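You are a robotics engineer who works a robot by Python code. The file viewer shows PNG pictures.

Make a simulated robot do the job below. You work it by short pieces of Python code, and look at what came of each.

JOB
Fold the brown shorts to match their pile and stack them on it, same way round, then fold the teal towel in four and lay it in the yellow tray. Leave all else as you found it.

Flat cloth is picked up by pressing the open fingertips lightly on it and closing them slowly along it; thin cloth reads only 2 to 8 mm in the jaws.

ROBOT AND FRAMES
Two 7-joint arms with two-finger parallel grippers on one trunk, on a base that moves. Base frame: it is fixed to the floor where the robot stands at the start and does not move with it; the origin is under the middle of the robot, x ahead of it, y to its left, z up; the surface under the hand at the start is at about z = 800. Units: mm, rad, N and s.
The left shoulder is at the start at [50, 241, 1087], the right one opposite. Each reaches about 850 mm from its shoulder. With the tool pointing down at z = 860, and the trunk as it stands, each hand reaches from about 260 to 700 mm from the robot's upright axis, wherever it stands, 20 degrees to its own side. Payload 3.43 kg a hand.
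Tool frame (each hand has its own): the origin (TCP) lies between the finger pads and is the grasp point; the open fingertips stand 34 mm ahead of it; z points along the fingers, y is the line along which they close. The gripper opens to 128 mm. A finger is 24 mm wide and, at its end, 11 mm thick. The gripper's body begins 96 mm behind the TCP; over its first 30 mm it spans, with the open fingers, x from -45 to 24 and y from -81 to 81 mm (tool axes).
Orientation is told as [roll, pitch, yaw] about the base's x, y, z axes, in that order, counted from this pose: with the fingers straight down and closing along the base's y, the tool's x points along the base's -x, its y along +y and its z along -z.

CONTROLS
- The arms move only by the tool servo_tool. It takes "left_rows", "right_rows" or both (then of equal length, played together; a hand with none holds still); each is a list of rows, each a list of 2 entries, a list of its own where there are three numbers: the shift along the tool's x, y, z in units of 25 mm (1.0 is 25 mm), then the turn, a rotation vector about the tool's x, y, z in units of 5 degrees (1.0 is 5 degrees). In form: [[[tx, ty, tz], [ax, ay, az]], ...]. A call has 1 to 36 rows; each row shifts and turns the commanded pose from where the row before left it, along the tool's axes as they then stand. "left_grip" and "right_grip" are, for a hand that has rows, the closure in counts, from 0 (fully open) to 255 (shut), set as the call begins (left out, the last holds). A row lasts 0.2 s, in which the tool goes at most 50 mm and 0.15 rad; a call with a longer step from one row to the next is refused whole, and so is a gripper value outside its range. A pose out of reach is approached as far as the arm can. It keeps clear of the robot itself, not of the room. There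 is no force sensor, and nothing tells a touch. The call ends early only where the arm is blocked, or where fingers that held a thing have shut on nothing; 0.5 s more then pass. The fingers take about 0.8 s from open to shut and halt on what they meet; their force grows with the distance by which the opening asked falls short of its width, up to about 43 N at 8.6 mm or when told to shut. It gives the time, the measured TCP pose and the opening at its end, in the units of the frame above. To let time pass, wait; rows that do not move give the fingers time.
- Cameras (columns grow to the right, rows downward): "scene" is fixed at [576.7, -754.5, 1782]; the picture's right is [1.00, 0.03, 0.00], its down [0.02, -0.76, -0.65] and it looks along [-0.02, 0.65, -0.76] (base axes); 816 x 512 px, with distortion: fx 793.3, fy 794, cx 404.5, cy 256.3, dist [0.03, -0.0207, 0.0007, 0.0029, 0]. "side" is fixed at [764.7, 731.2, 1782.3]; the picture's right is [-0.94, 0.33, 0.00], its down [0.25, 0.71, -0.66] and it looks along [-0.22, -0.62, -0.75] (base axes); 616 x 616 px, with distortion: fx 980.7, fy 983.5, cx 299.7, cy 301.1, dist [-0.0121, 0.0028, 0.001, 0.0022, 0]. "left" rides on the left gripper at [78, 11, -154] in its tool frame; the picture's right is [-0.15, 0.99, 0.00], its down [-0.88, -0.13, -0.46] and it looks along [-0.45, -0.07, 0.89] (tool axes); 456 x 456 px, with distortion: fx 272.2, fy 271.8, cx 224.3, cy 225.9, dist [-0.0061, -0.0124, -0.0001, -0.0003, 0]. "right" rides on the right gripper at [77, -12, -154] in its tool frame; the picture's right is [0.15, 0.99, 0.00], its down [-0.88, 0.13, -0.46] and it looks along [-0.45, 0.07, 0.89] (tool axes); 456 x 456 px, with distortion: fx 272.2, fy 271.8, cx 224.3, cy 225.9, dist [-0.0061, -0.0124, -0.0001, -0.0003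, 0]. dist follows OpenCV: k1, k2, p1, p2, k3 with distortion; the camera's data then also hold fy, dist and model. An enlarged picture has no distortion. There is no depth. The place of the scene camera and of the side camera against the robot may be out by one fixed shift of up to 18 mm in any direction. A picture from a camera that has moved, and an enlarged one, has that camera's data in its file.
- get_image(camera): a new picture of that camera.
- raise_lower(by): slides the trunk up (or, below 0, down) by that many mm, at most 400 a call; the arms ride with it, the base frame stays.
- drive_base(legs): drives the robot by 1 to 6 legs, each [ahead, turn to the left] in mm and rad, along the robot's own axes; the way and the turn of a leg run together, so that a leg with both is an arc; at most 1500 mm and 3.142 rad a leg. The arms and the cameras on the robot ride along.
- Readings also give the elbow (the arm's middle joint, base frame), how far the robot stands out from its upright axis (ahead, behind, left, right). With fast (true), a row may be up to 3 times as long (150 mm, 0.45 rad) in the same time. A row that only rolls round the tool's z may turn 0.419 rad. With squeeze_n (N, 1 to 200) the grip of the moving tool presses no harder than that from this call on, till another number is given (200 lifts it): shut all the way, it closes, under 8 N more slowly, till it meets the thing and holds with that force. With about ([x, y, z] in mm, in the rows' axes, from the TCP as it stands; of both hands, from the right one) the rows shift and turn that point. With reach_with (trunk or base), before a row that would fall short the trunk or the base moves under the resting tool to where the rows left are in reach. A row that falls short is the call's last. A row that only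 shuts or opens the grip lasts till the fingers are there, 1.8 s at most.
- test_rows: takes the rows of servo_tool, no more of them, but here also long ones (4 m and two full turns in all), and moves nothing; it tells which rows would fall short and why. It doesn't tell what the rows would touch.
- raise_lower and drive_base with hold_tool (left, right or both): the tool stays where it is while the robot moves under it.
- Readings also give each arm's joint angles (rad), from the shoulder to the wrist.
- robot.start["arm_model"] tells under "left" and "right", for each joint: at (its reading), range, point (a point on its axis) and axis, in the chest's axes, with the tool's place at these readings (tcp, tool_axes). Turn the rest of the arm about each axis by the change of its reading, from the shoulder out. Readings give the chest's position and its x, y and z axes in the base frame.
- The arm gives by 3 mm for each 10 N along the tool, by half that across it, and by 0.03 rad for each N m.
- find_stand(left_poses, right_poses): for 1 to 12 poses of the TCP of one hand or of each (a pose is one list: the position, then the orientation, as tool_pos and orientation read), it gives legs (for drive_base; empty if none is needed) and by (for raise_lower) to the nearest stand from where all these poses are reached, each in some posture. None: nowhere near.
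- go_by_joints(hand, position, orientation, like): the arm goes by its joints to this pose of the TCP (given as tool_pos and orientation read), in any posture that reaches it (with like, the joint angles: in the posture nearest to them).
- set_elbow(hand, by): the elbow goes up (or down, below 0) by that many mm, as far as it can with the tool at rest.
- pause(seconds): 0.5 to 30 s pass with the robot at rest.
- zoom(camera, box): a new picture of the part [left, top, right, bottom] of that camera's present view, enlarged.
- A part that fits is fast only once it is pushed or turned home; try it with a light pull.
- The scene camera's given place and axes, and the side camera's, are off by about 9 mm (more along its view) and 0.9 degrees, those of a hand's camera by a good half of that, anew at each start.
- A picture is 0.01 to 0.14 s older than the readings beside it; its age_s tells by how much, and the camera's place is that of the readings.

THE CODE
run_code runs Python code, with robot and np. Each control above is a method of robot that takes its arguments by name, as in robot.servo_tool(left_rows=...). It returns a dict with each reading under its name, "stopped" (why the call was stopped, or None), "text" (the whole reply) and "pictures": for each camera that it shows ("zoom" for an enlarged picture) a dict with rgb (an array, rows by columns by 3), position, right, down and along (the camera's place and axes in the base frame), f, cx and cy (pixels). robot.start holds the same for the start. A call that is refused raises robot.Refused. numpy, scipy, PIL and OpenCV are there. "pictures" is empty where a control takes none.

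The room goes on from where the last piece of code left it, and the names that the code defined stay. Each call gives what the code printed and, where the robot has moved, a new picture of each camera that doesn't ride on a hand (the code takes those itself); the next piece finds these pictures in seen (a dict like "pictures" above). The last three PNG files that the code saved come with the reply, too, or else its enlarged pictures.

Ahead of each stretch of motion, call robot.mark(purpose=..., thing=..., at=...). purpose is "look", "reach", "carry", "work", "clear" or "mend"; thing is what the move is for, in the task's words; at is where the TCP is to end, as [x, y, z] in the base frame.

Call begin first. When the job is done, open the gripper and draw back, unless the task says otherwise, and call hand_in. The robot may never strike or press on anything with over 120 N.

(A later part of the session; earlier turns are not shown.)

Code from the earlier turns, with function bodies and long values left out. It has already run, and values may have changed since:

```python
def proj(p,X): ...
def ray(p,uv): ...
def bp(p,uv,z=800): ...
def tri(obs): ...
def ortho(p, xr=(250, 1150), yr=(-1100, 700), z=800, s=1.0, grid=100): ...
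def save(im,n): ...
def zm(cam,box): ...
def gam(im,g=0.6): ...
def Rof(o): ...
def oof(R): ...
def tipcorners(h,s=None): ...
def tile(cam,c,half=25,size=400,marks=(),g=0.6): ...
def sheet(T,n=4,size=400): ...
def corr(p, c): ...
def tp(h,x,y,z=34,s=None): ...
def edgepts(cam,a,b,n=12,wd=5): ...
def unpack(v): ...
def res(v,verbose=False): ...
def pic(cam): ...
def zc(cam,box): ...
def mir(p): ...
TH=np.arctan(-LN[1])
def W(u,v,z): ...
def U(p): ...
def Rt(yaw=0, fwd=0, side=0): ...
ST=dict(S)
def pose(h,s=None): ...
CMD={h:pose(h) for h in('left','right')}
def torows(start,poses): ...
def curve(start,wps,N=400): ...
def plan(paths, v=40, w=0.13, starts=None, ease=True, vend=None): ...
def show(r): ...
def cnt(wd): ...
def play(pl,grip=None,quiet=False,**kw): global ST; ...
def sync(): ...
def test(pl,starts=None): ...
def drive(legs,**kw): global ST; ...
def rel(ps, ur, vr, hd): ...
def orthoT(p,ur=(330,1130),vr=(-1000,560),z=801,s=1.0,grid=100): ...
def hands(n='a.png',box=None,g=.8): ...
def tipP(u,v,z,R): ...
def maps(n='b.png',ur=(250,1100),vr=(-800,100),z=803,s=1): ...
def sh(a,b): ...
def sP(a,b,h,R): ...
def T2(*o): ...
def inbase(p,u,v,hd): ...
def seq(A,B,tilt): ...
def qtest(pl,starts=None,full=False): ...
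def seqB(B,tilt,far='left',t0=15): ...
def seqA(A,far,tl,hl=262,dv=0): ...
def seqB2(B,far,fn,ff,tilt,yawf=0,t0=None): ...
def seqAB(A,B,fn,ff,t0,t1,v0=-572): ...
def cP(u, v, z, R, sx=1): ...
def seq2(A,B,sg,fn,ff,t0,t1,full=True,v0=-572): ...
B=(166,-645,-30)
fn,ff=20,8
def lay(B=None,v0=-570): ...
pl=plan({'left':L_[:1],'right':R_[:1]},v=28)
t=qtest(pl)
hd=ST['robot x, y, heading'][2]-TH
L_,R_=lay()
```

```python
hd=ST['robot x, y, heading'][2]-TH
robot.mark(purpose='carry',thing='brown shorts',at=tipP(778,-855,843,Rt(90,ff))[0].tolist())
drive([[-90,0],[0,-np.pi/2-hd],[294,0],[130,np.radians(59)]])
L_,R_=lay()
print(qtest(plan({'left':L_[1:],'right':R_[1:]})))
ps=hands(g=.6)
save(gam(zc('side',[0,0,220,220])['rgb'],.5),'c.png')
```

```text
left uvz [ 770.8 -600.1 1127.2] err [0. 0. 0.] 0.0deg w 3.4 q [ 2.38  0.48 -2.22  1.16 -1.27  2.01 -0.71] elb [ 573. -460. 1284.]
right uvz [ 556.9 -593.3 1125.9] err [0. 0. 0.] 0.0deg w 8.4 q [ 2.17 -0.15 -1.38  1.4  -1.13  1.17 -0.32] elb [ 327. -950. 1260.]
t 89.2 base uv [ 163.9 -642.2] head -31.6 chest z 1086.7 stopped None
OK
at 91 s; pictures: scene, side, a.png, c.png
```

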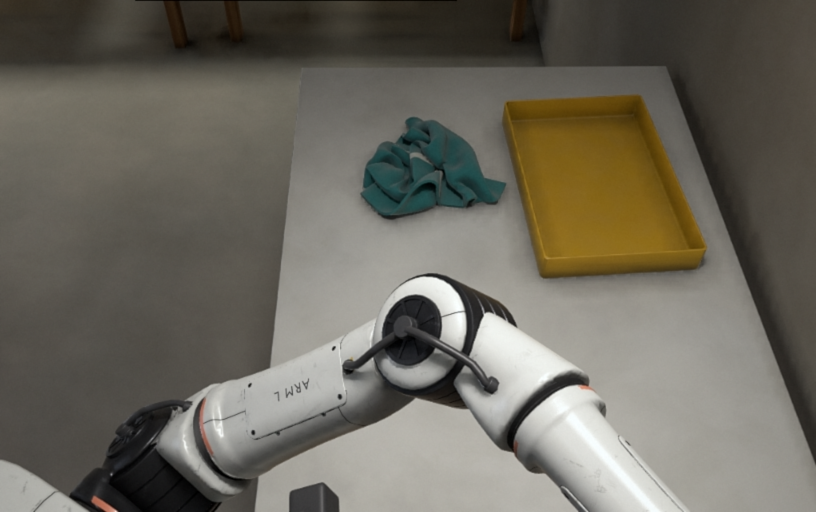

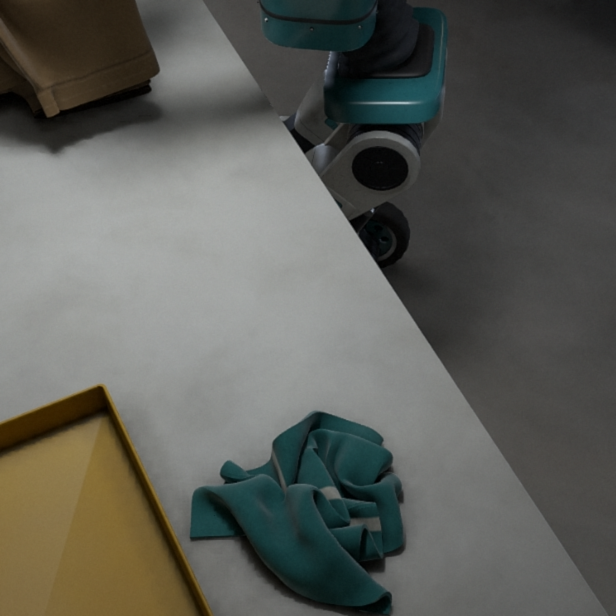

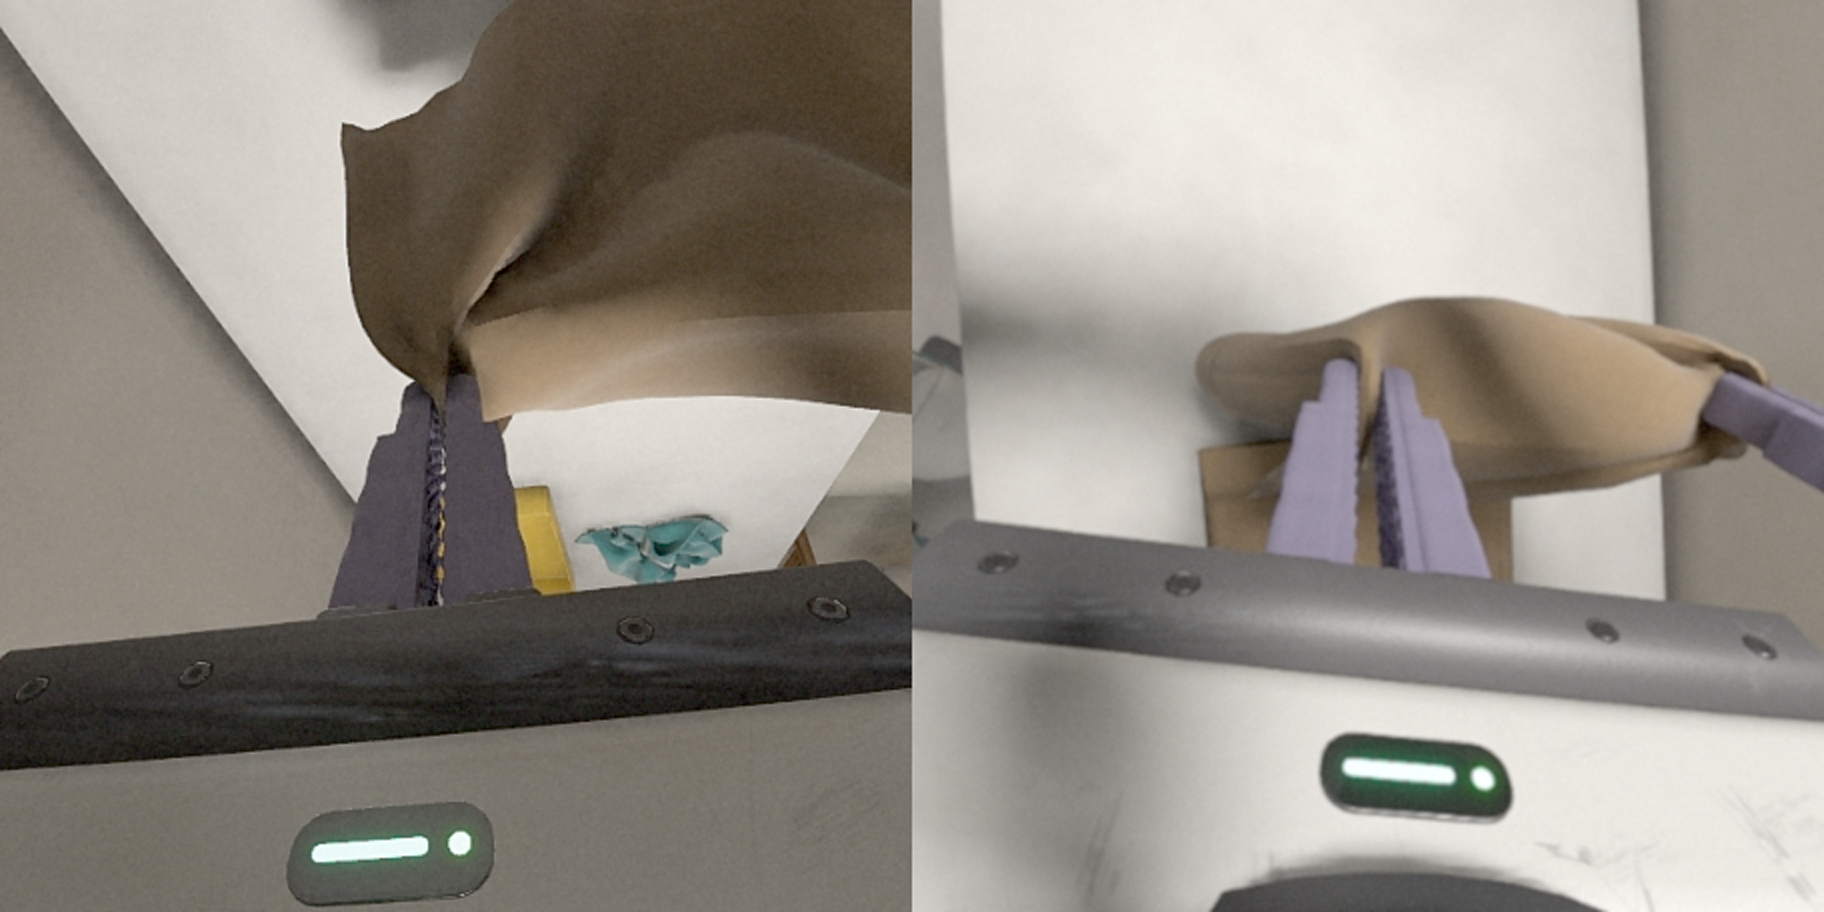

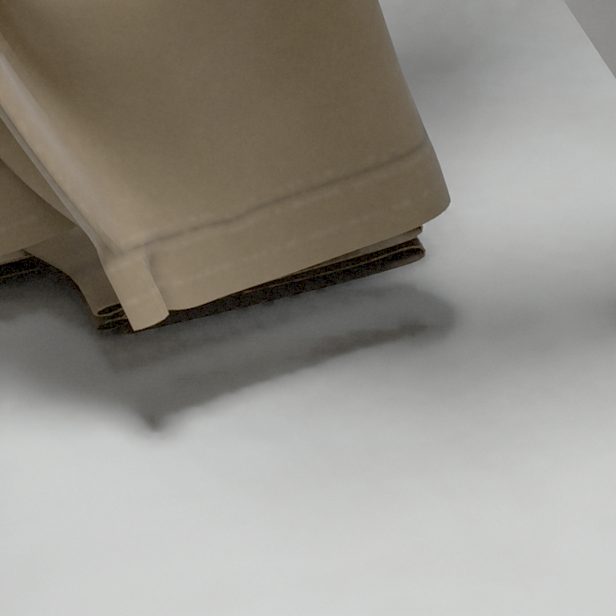

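```python
def pair(v,z,t,ul=778,ur=570,dvl=0): return tipP(ul,v+dvl,z,Rt(90,ff,t)),tipP(ur,v,z,Rt(-90,fn,t))
wp=[pair(-574,1045,26),pair(-622,992,21),pair(-745,915,10)]
pl=plan({'left':[w[0] for w in wp],'right':[w[1] for w in wp]},v=24)
t=qtest(pl);print(t)
if t=='OK':
    r=play(pl);ps=hands(g=.6)
    save(gam(zc('side',[0,0,220,220])['rgb'],.5),'c.png')
```

```text
OK
left uvz [ 773.  -750.6  947.8] err [-0.2  0.2 -0.4] 0.1deg w 3.4 q [ 2.04  0.38 -2.12  1.18 -1.23  1.54 -0.38] elb [ 612. -520. 1210.]
right uvz [ 558.4 -750.6  946. ] err [ 0.  -0.  -0.5] 0.2deg w 8.4 q [ 2.01  0.12 -1.74  1.79 -1.41  1.06 -0.41] elb [  313. -1036.  1216.]
t 96.6 base uv [ 164.  -642.2] head -31.6 chest z 1087.2 stopped None
at 97 s; pictures: scene, side, a.png, c.png
```

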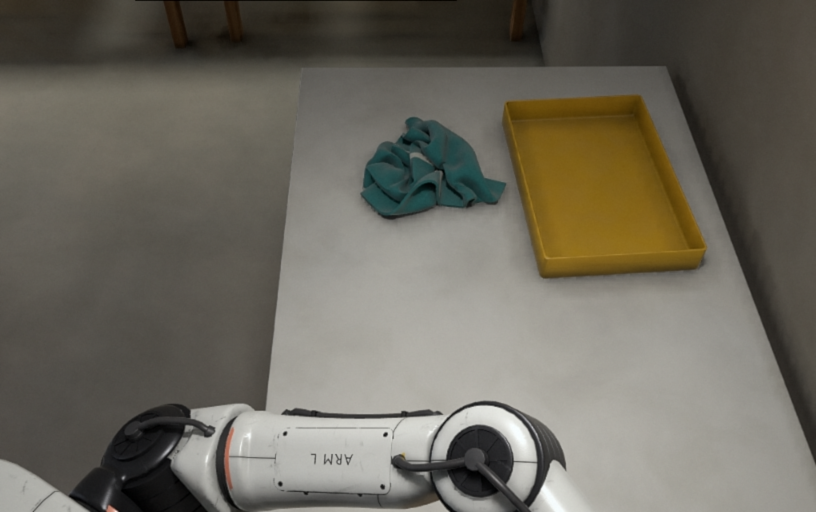

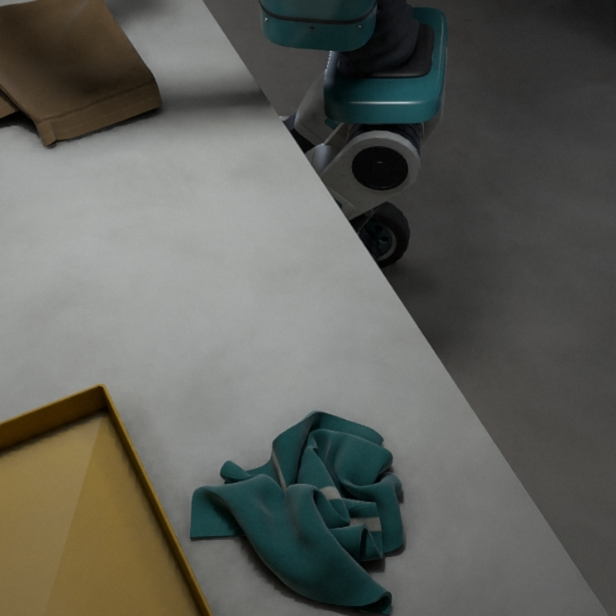

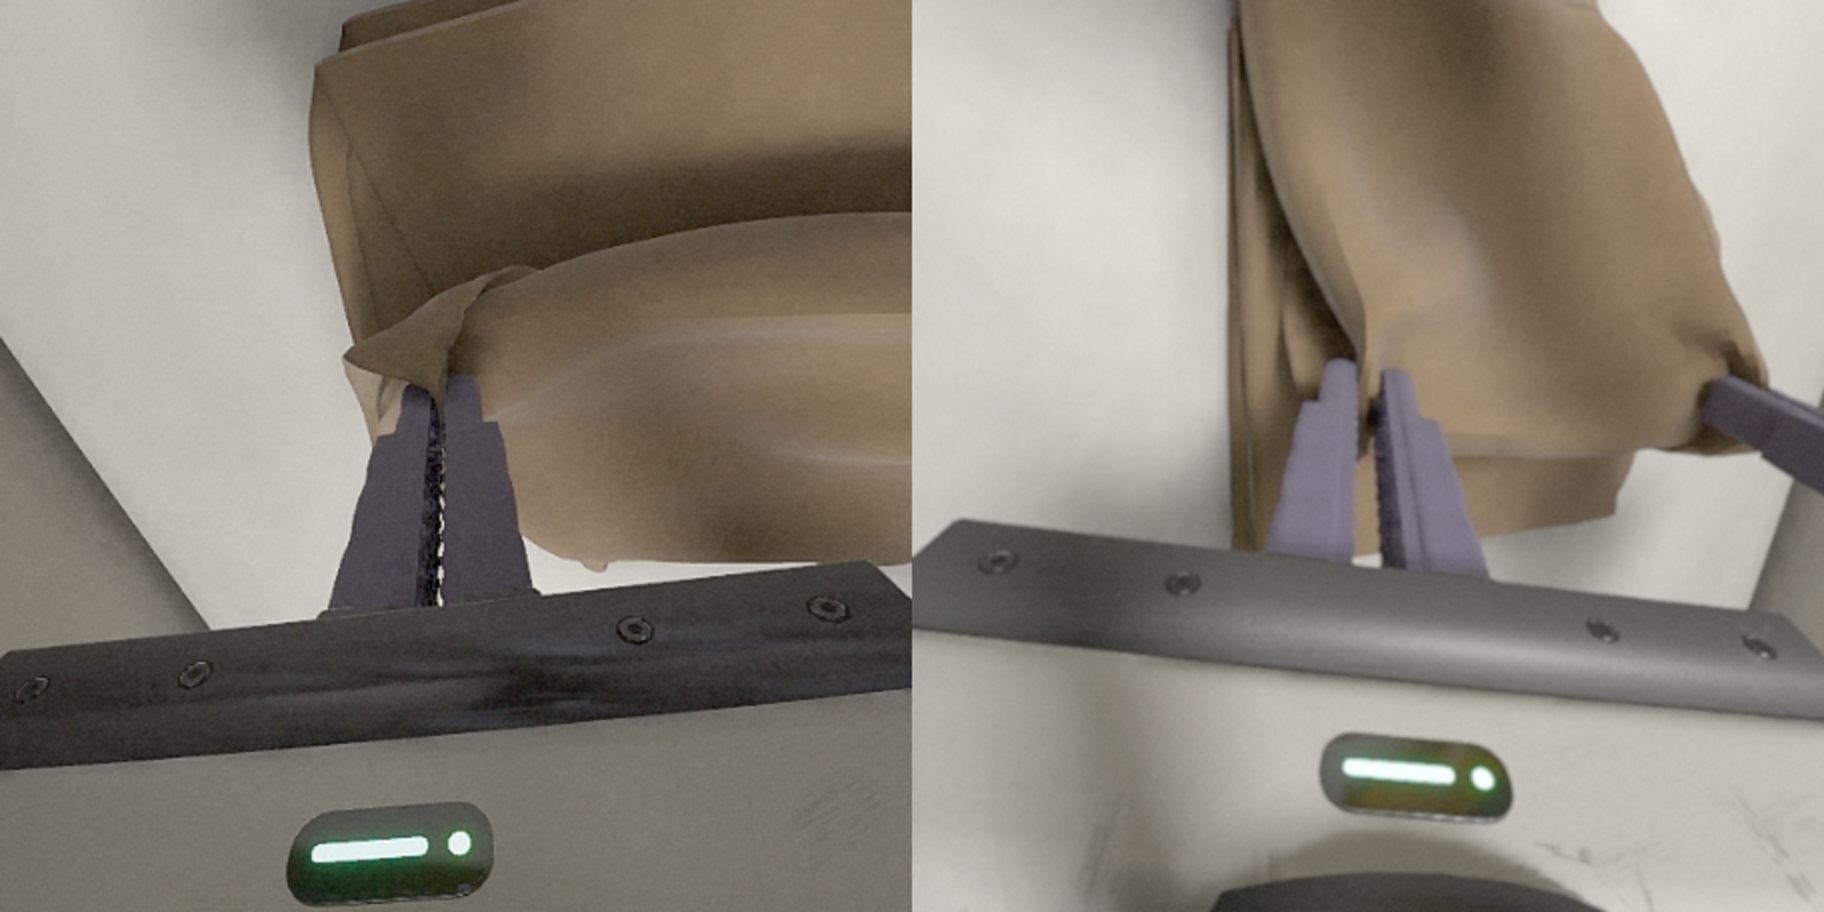

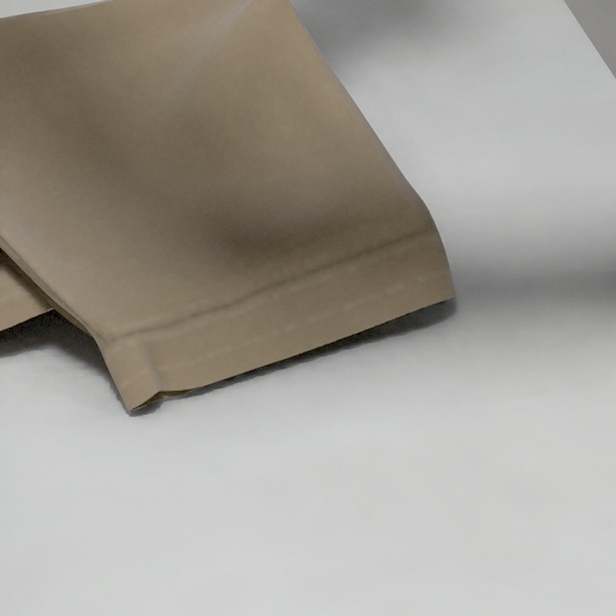

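```python
zs=zc('side',[0,0,220,220])
print('waist corners',U(bp(zs,[(130,411),(455,297)],808)),'hem',U(bp(zs,[(0,329),(52,309)],812)))
print('pile far fold corner',U(bp(ps[0],[(316/2,66/2),(520/2,2/2)],826)),U(bp(ps[0],[(345/2,22/2)],813)),U(bp(ps[1],[((1616-912)/2,512/2),((1360-912)/2,556/2)],826)))
save(np.hstack([orthoT(ps[0],ur=(500,900),vr=(-920,-520),s=2,grid=50,z=826),orthoT(ps[1],ur=(500,900),vr=(-920,-520),s=2,grid=50,z=826)]),'b.png')
```

```text
waist corners [[ 724.175 -523.684  808.   ]
 [ 529.249 -548.678  808.   ]] hem [[ 775.056 -618.338  812.   ]
 [ 744.129 -624.589  812.   ]]
pile far fold corner [[ 820.038 -853.123  826.   ]
 [ 738.292 -859.157  826.   ]] [[ 807.818 -865.355  813.   ]] [[ 818.625 -855.865  826.   ]
 [ 612.462 -869.227  826.   ]]
at 97 s; pictures: b.png
```

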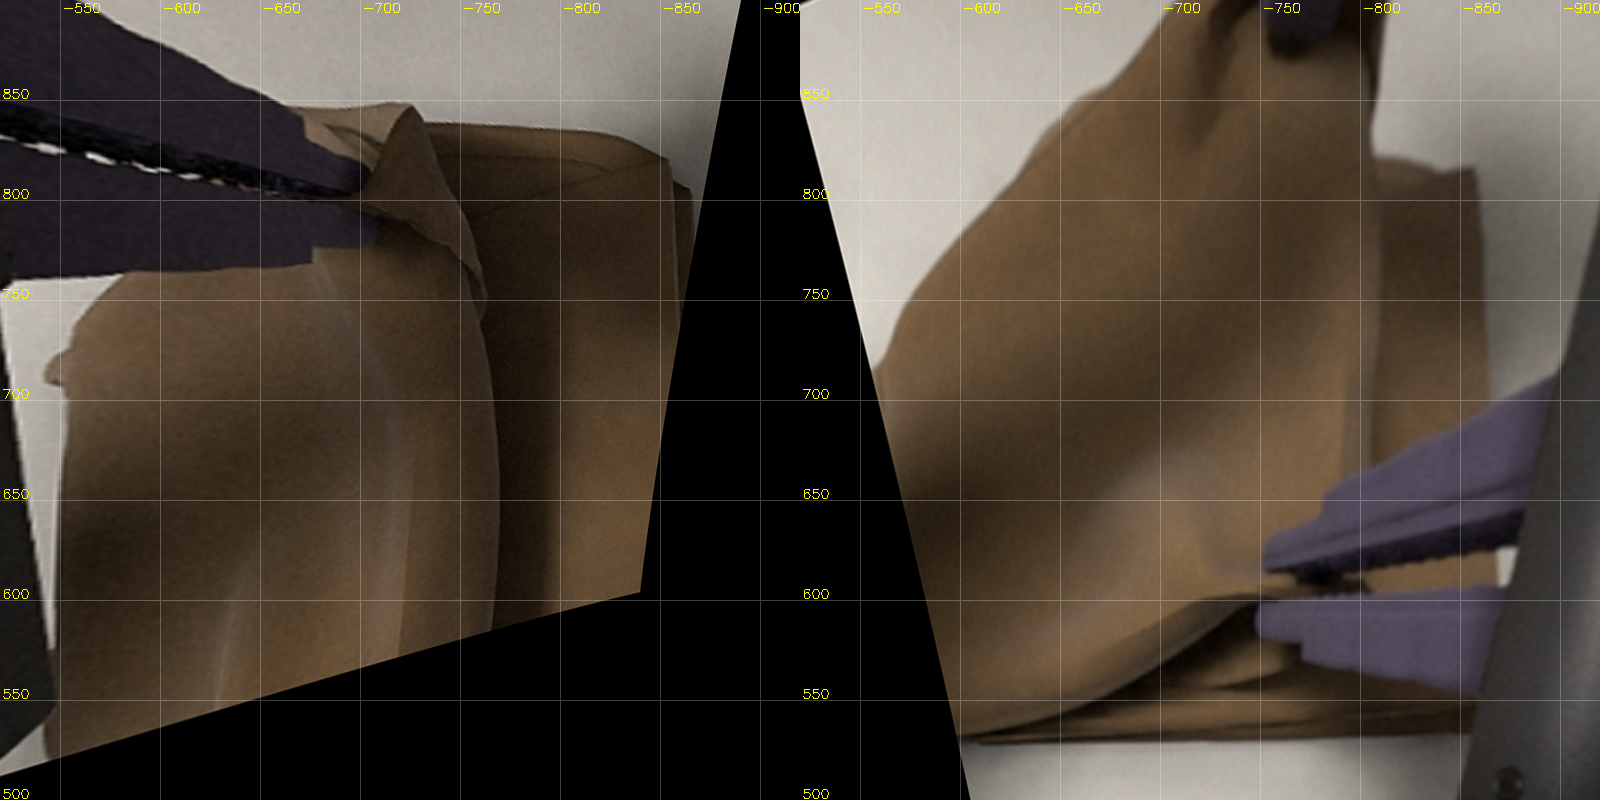

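```python
wp=[pair(-810,868,4,dvl=-3),pair(-848,844,0,ur=571,ul=779,dvl=-5)]
pl=plan({'left':[w[0] for w in wp],'right':[w[1] for w in wp]},v=18)
t=qtest(pl);print(t)
if t=='OK':
    r=play(pl);ps=hands(g=.6)
    zs=zc('side',[0,0,180,180]);save(gam(zs['rgb'],.5),'c.png')
    save(np.hstack([orthoT(p,ur=(480,900),vr=(-960,-540),s=1.4,grid=50,z=834) for p in(ps[0],ps[1],zs)]),'b.png')
```

```text
OK
left uvz [ 774.  -852.6  878.5] err [-0.2  0.4  0.8] 0.3deg w 3.4 q [ 1.82  0.19 -2.05  0.92 -1.24  1.34 -0.36] elb [ 611. -586. 1155.]
right uvz [ 559.1 -847.6  877. ] err [-0.3  0.4  1.1] 0.3deg w 8.4 q [ 1.95  0.23 -1.93  1.86 -1.6   1.03 -0.47] elb [  298. -1069.  1195.]
t 98.9 base uv [ 164.  -642.2] head -31.6 chest z 1087.2 stopped None
at 99 s; pictures: scene, side, a.png, c.png, b.png
```

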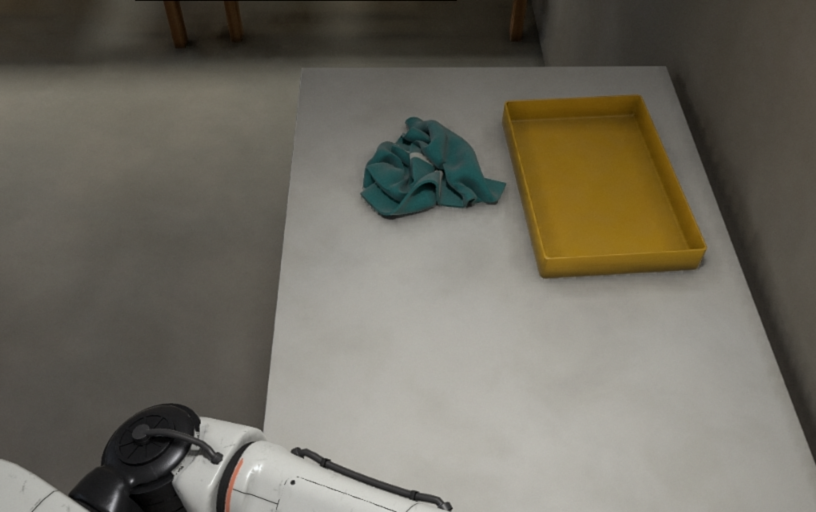

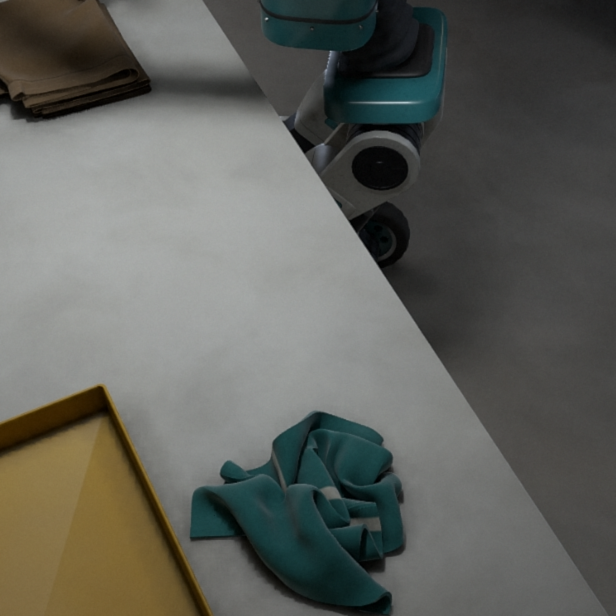

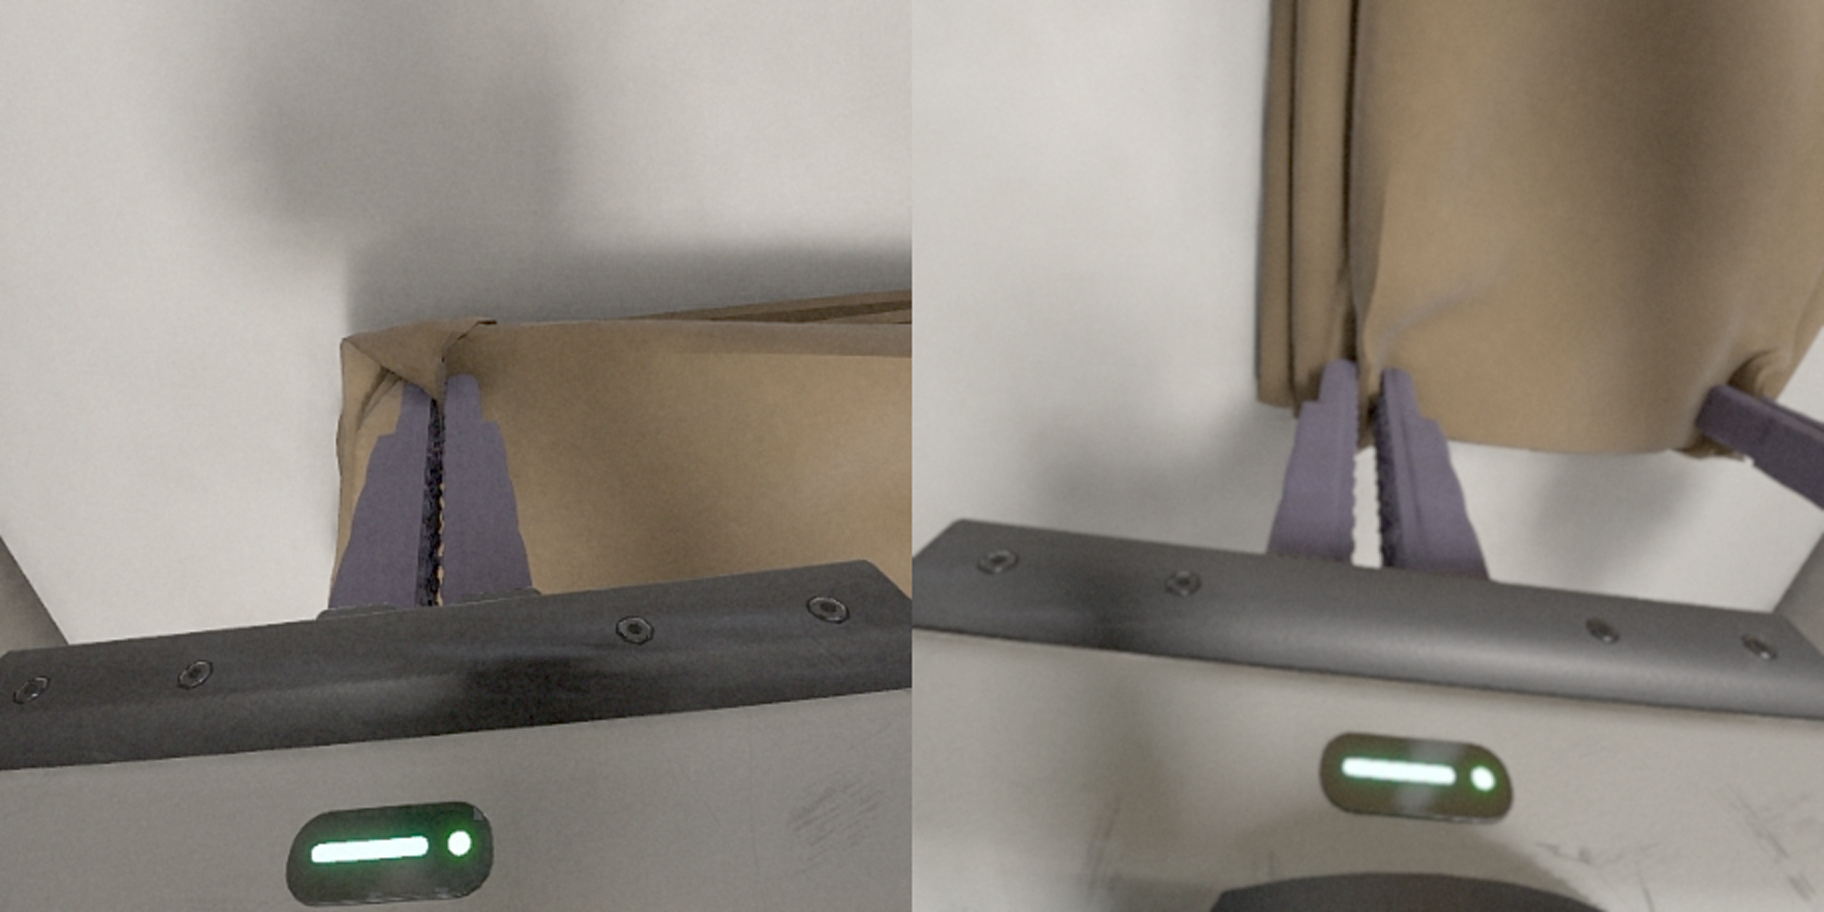

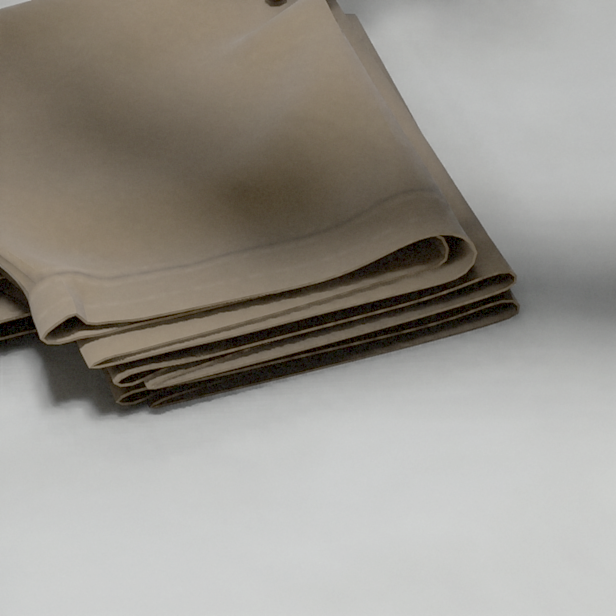

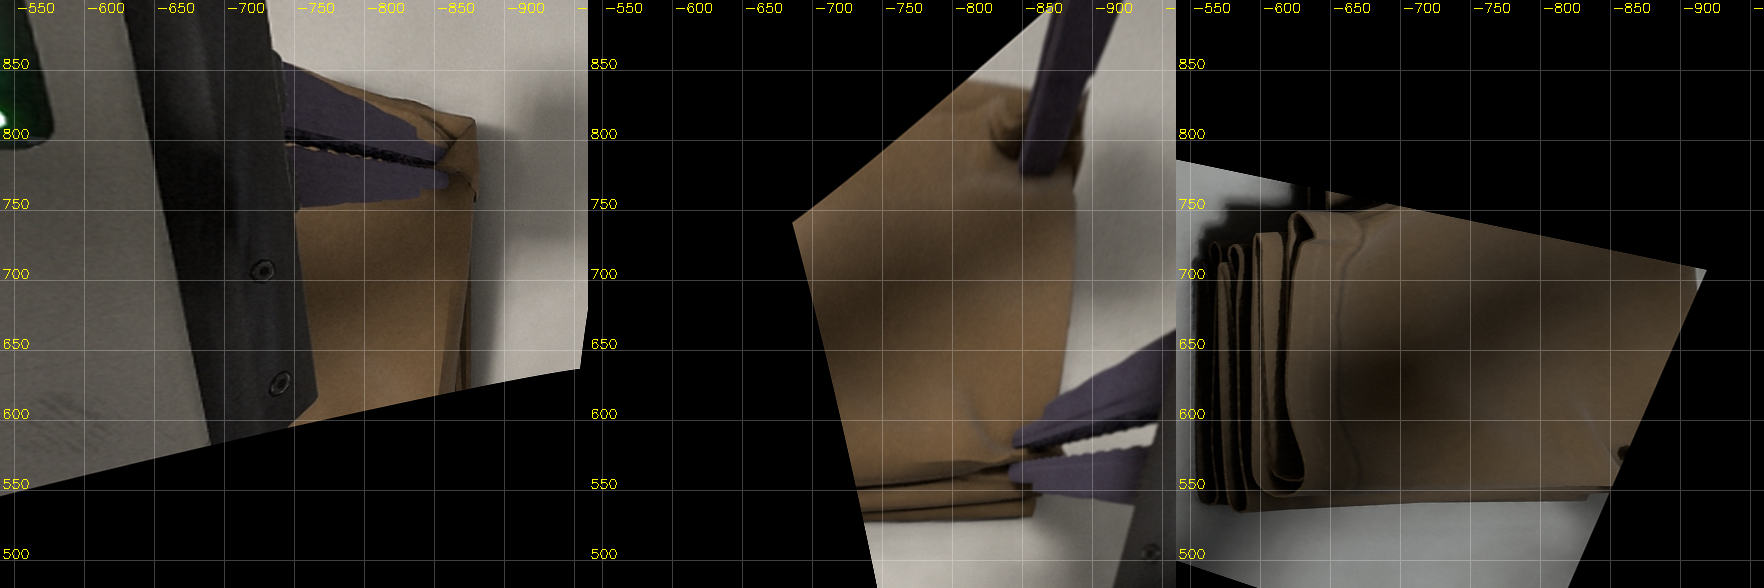

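```python
robot.mark(purpose='clear',thing='brown shorts',at=tipP(815,-850,900,Rt(90,12))[0].tolist())
pl=plan({'left':[tipP(800,-851,848,Rt(90,11))],'right':[tipP(549,-848,840,Rt(-90,13))]},v=9,w=.06)
pl={h:[CMD[h]]+pl[h] for h in pl}
t=qtest(pl);print(t)
if t=='OK':
    r=play(pl,grip={'left':cnt(46),'right':cnt(50)});ps=hands(g=.6,box=[110,90,340,320])
```

```text
OK
left uvz [ 793.4 -850.7  881.6] err [-0.1  0.3  0.2] 0.5deg w 46.5 q [ 1.82  0.18 -2.06  0.88 -1.26  1.33 -0.39] elb [ 610. -587. 1154.]
right uvz [ 541.4 -848.5  873. ] err [ 0.1 -0.5 -0.1] 0.3deg w 50.2 q [ 1.95  0.21 -1.92  1.81 -1.46  1.11 -0.56] elb [  301. -1065.  1195.]
t 101.7 base uv [ 164.  -642.2] head -31.6 chest z 1086.9 stopped None
at 102 s; pictures: scene, side, a.png
```

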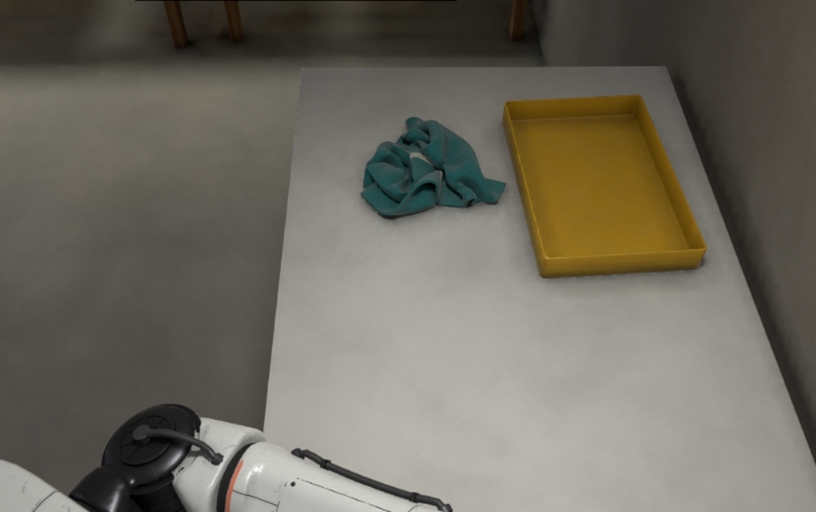

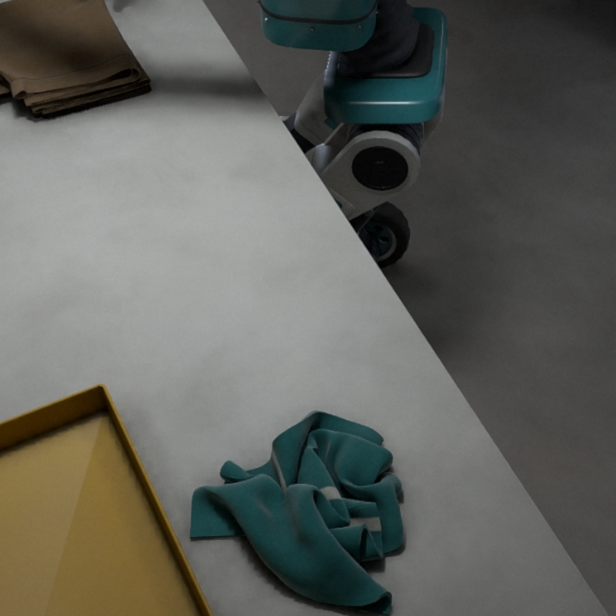

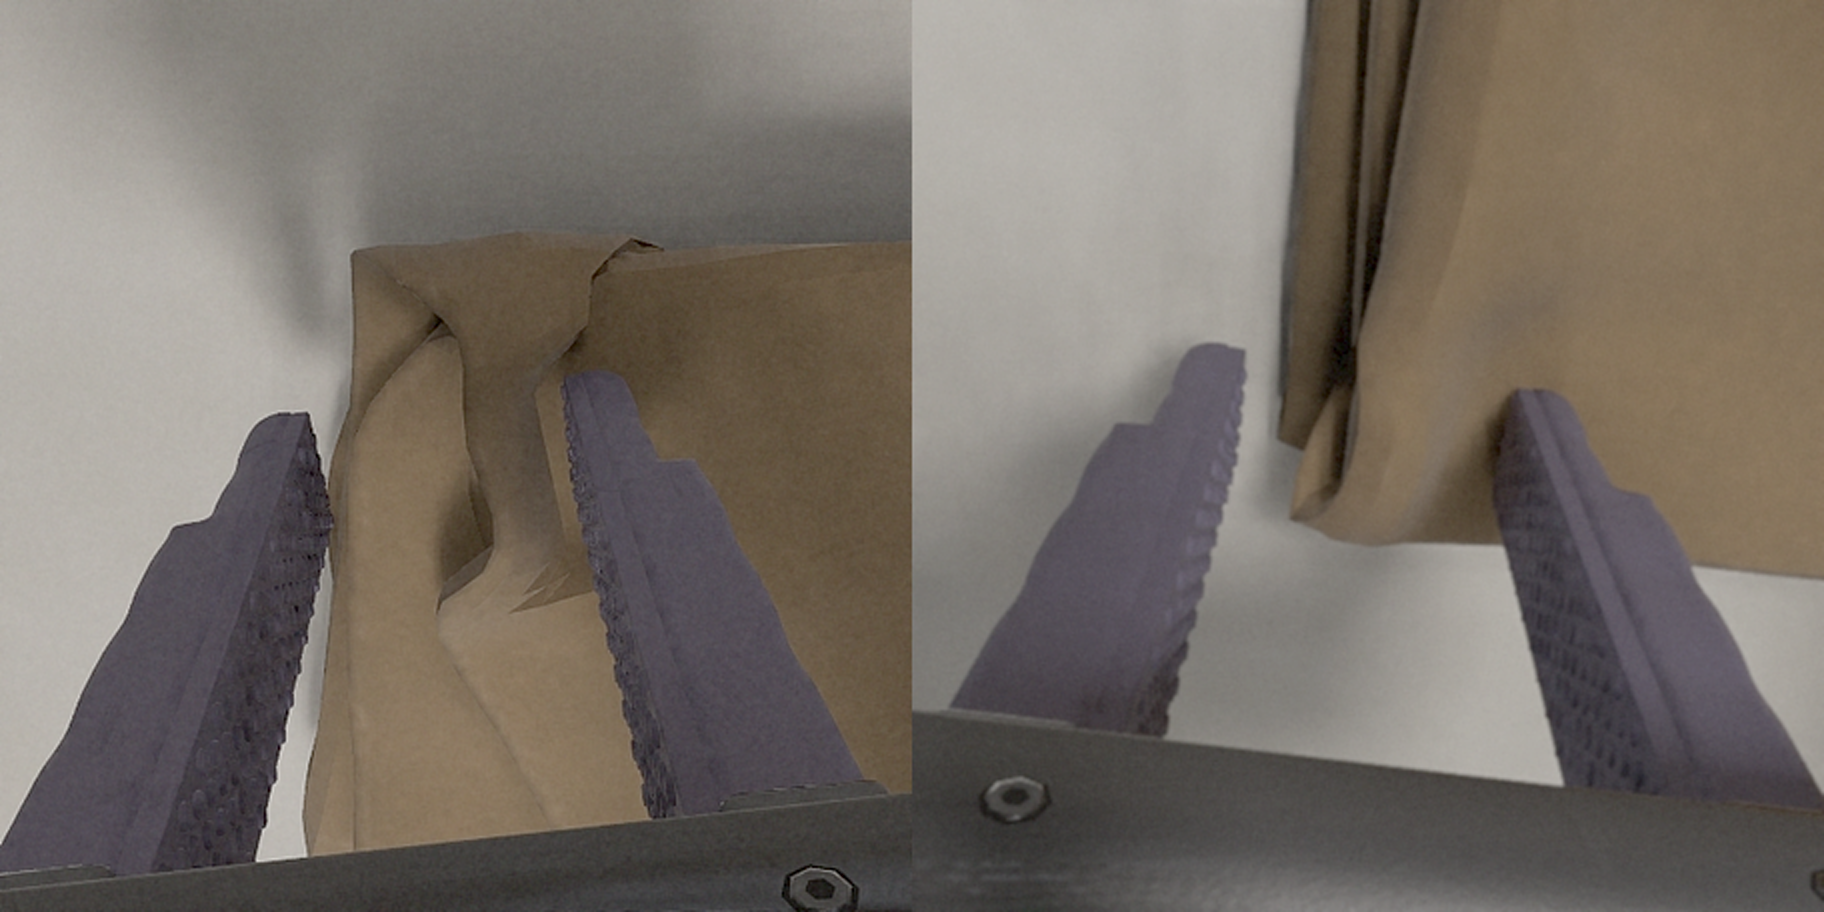

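```python
pl=plan({'left':[tipP(820,-852,849,Rt(90,14)),tipP(840,-853,851,Rt(90,18))],'right':[tipP(538,-848,843,Rt(-90,12)),tipP(528,-846,852,Rt(-90,12))]},v=11,w=.06)
t=qtest(pl);print(t)
if t=='OK':
    r=play(pl);ps=hands('b.png',g=.6,box=[110,90,340,320])
    pl=plan({'left':[tipP(835,-845,890,Rt(90,17)),tipP(790,-760,1000,Rt(90,8))],'right':[tipP(527,-840,890,Rt(-90,12)),tipP(540,-780,1000,Rt(-90,14))]},v=40)
    print(qtest(pl))
```

```text
OK
left uvz [ 829.5 -852.7  882.9] err [-0.   0.3 -0.4] 0.3deg w 46.5 q [ 1.81  0.15 -2.1   0.82 -1.35  1.26 -0.39] elb [ 607. -596. 1150.]
right uvz [ 520.5 -846.4  884.6] err [-0.4 -0.4 -0.7] 0.2deg w 50.2 q [ 1.98  0.24 -1.9   1.88 -1.43  1.14 -0.54] elb [  292. -1070.  1204.]
t 103.2 base uv [ 164.  -642.2] head -31.6 chest z 1086.9 stopped None
OK
at 103 s; pictures: scene, side, b.png
```

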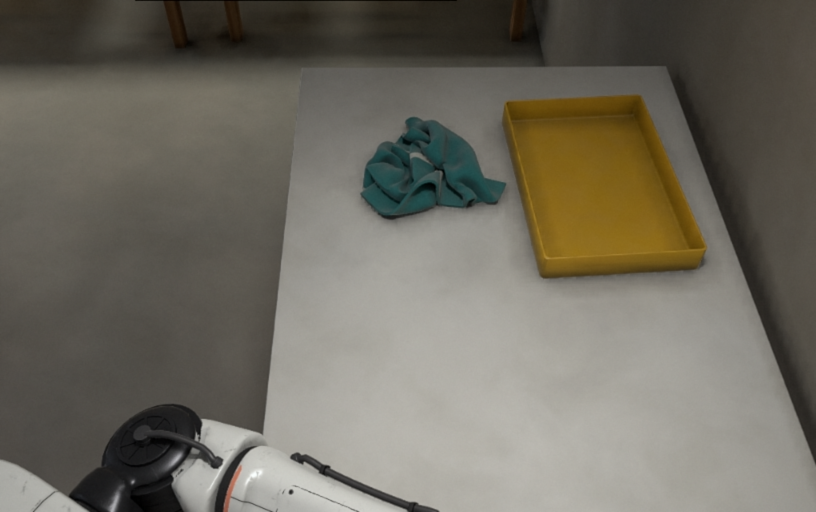

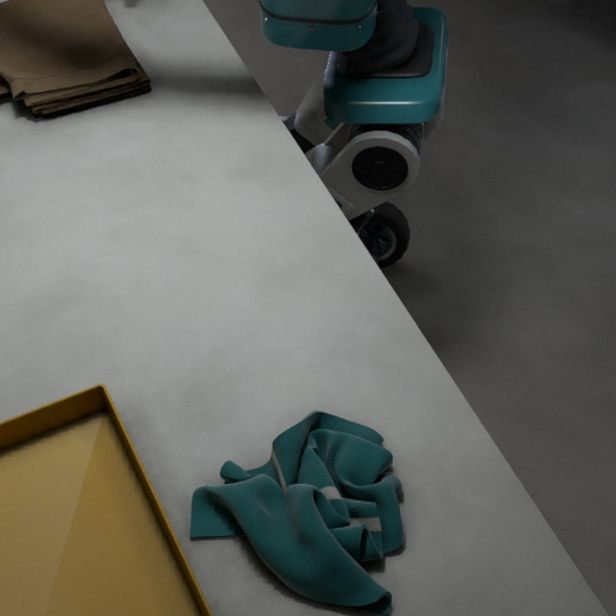

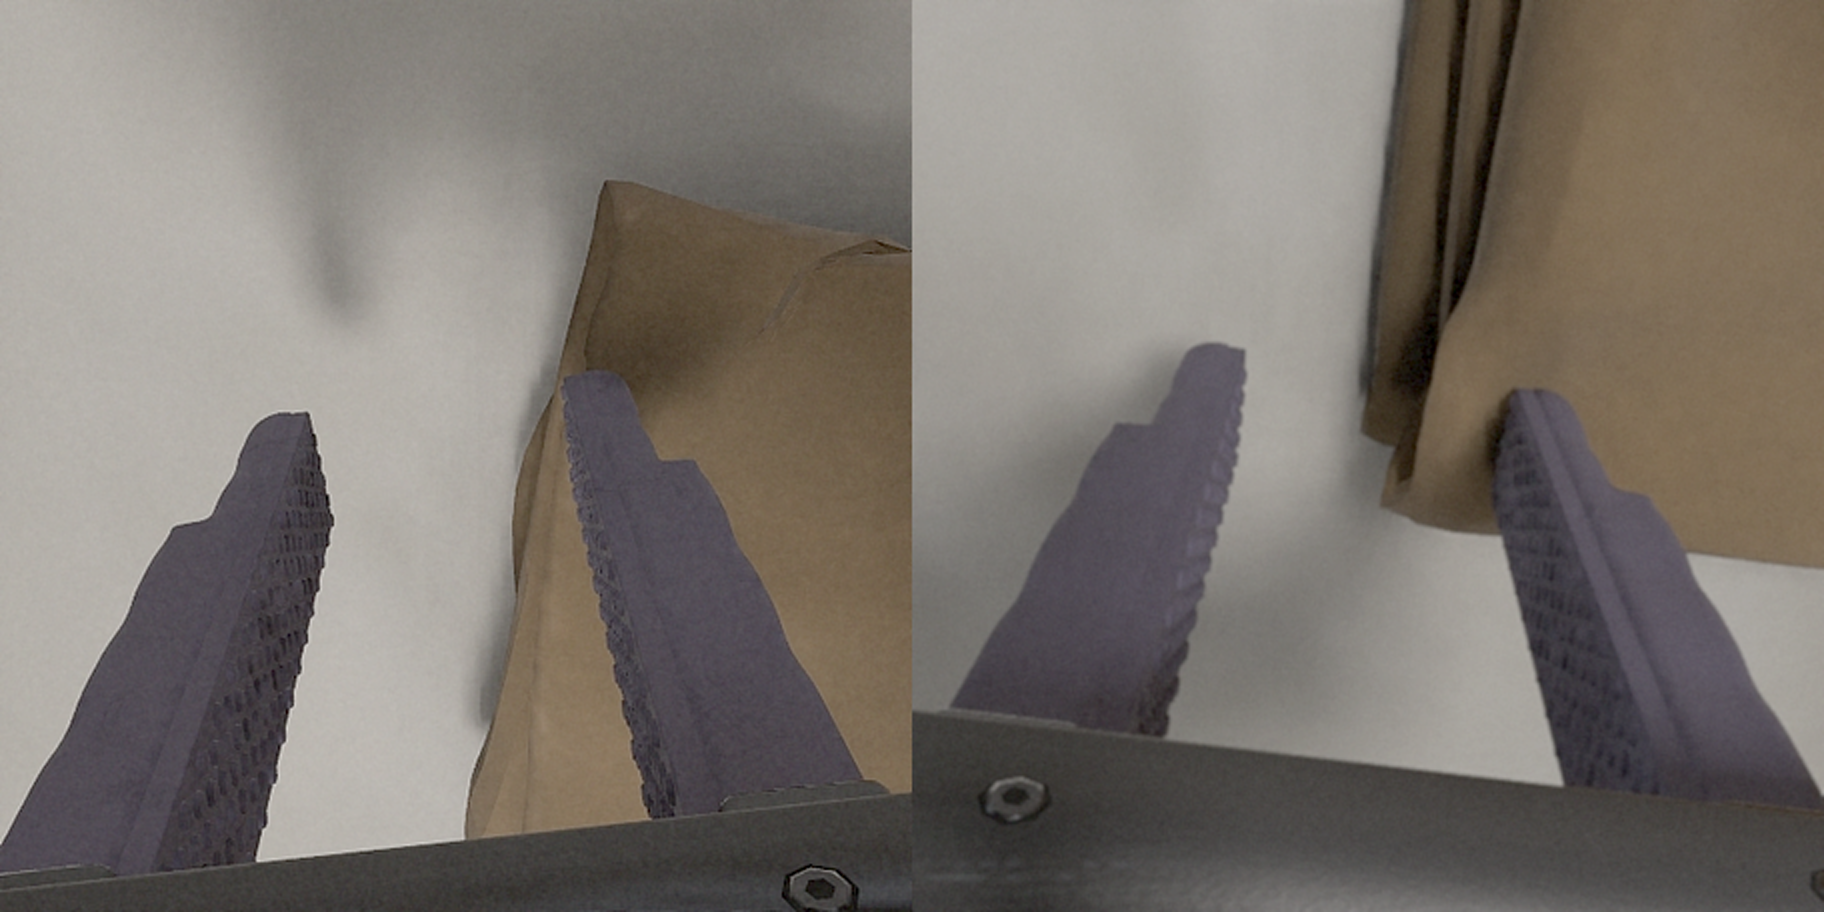

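```python
pl=plan({'left':[tipP(836,-848,890,Rt(90,17)),tipP(750,-790,1010,Rt(90,6))],'right':[tipP(524,-843,890,Rt(-90,12)),tipP(500,-800,1010,Rt(-90,14))]},v=40)
t=qtest(pl);print(t)
if t=='OK':
    r=play(pl);ps=hands(g=.7)
    zs=zc('side',[0,0,180,180]);save(gam(zs['rgb'],.5),'c.png')
    save(np.hstack([orthoT(p,ur=(480,900),vr=(-960,-540),s=1.4,grid=50,z=838) for p in(ps[0],ps[1],zs)]),'b.png')
```

```text
OK
left uvz [ 746.1 -789.8 1044.2] err [-0.3  0.2  0.4] 0.1deg w 46.5 q [ 2.15  0.36 -1.99  1.09 -1.11  1.62 -0.38] elb [ 596. -519. 1241.]
right uvz [ 491.2 -800.3 1042.5] err [-0.6 -0.3 -0.5] 0.3deg w 50.2 q [ 2.25  0.23 -1.64  1.82 -1.11  1.38 -0.55] elb [  259. -1044.  1277.]
t 105.1 base uv [ 164.  -642.3] head -31.6 chest z 1086.1 stopped None
at 105 s; pictures: scene, side, a.png, c.png, b.png
```

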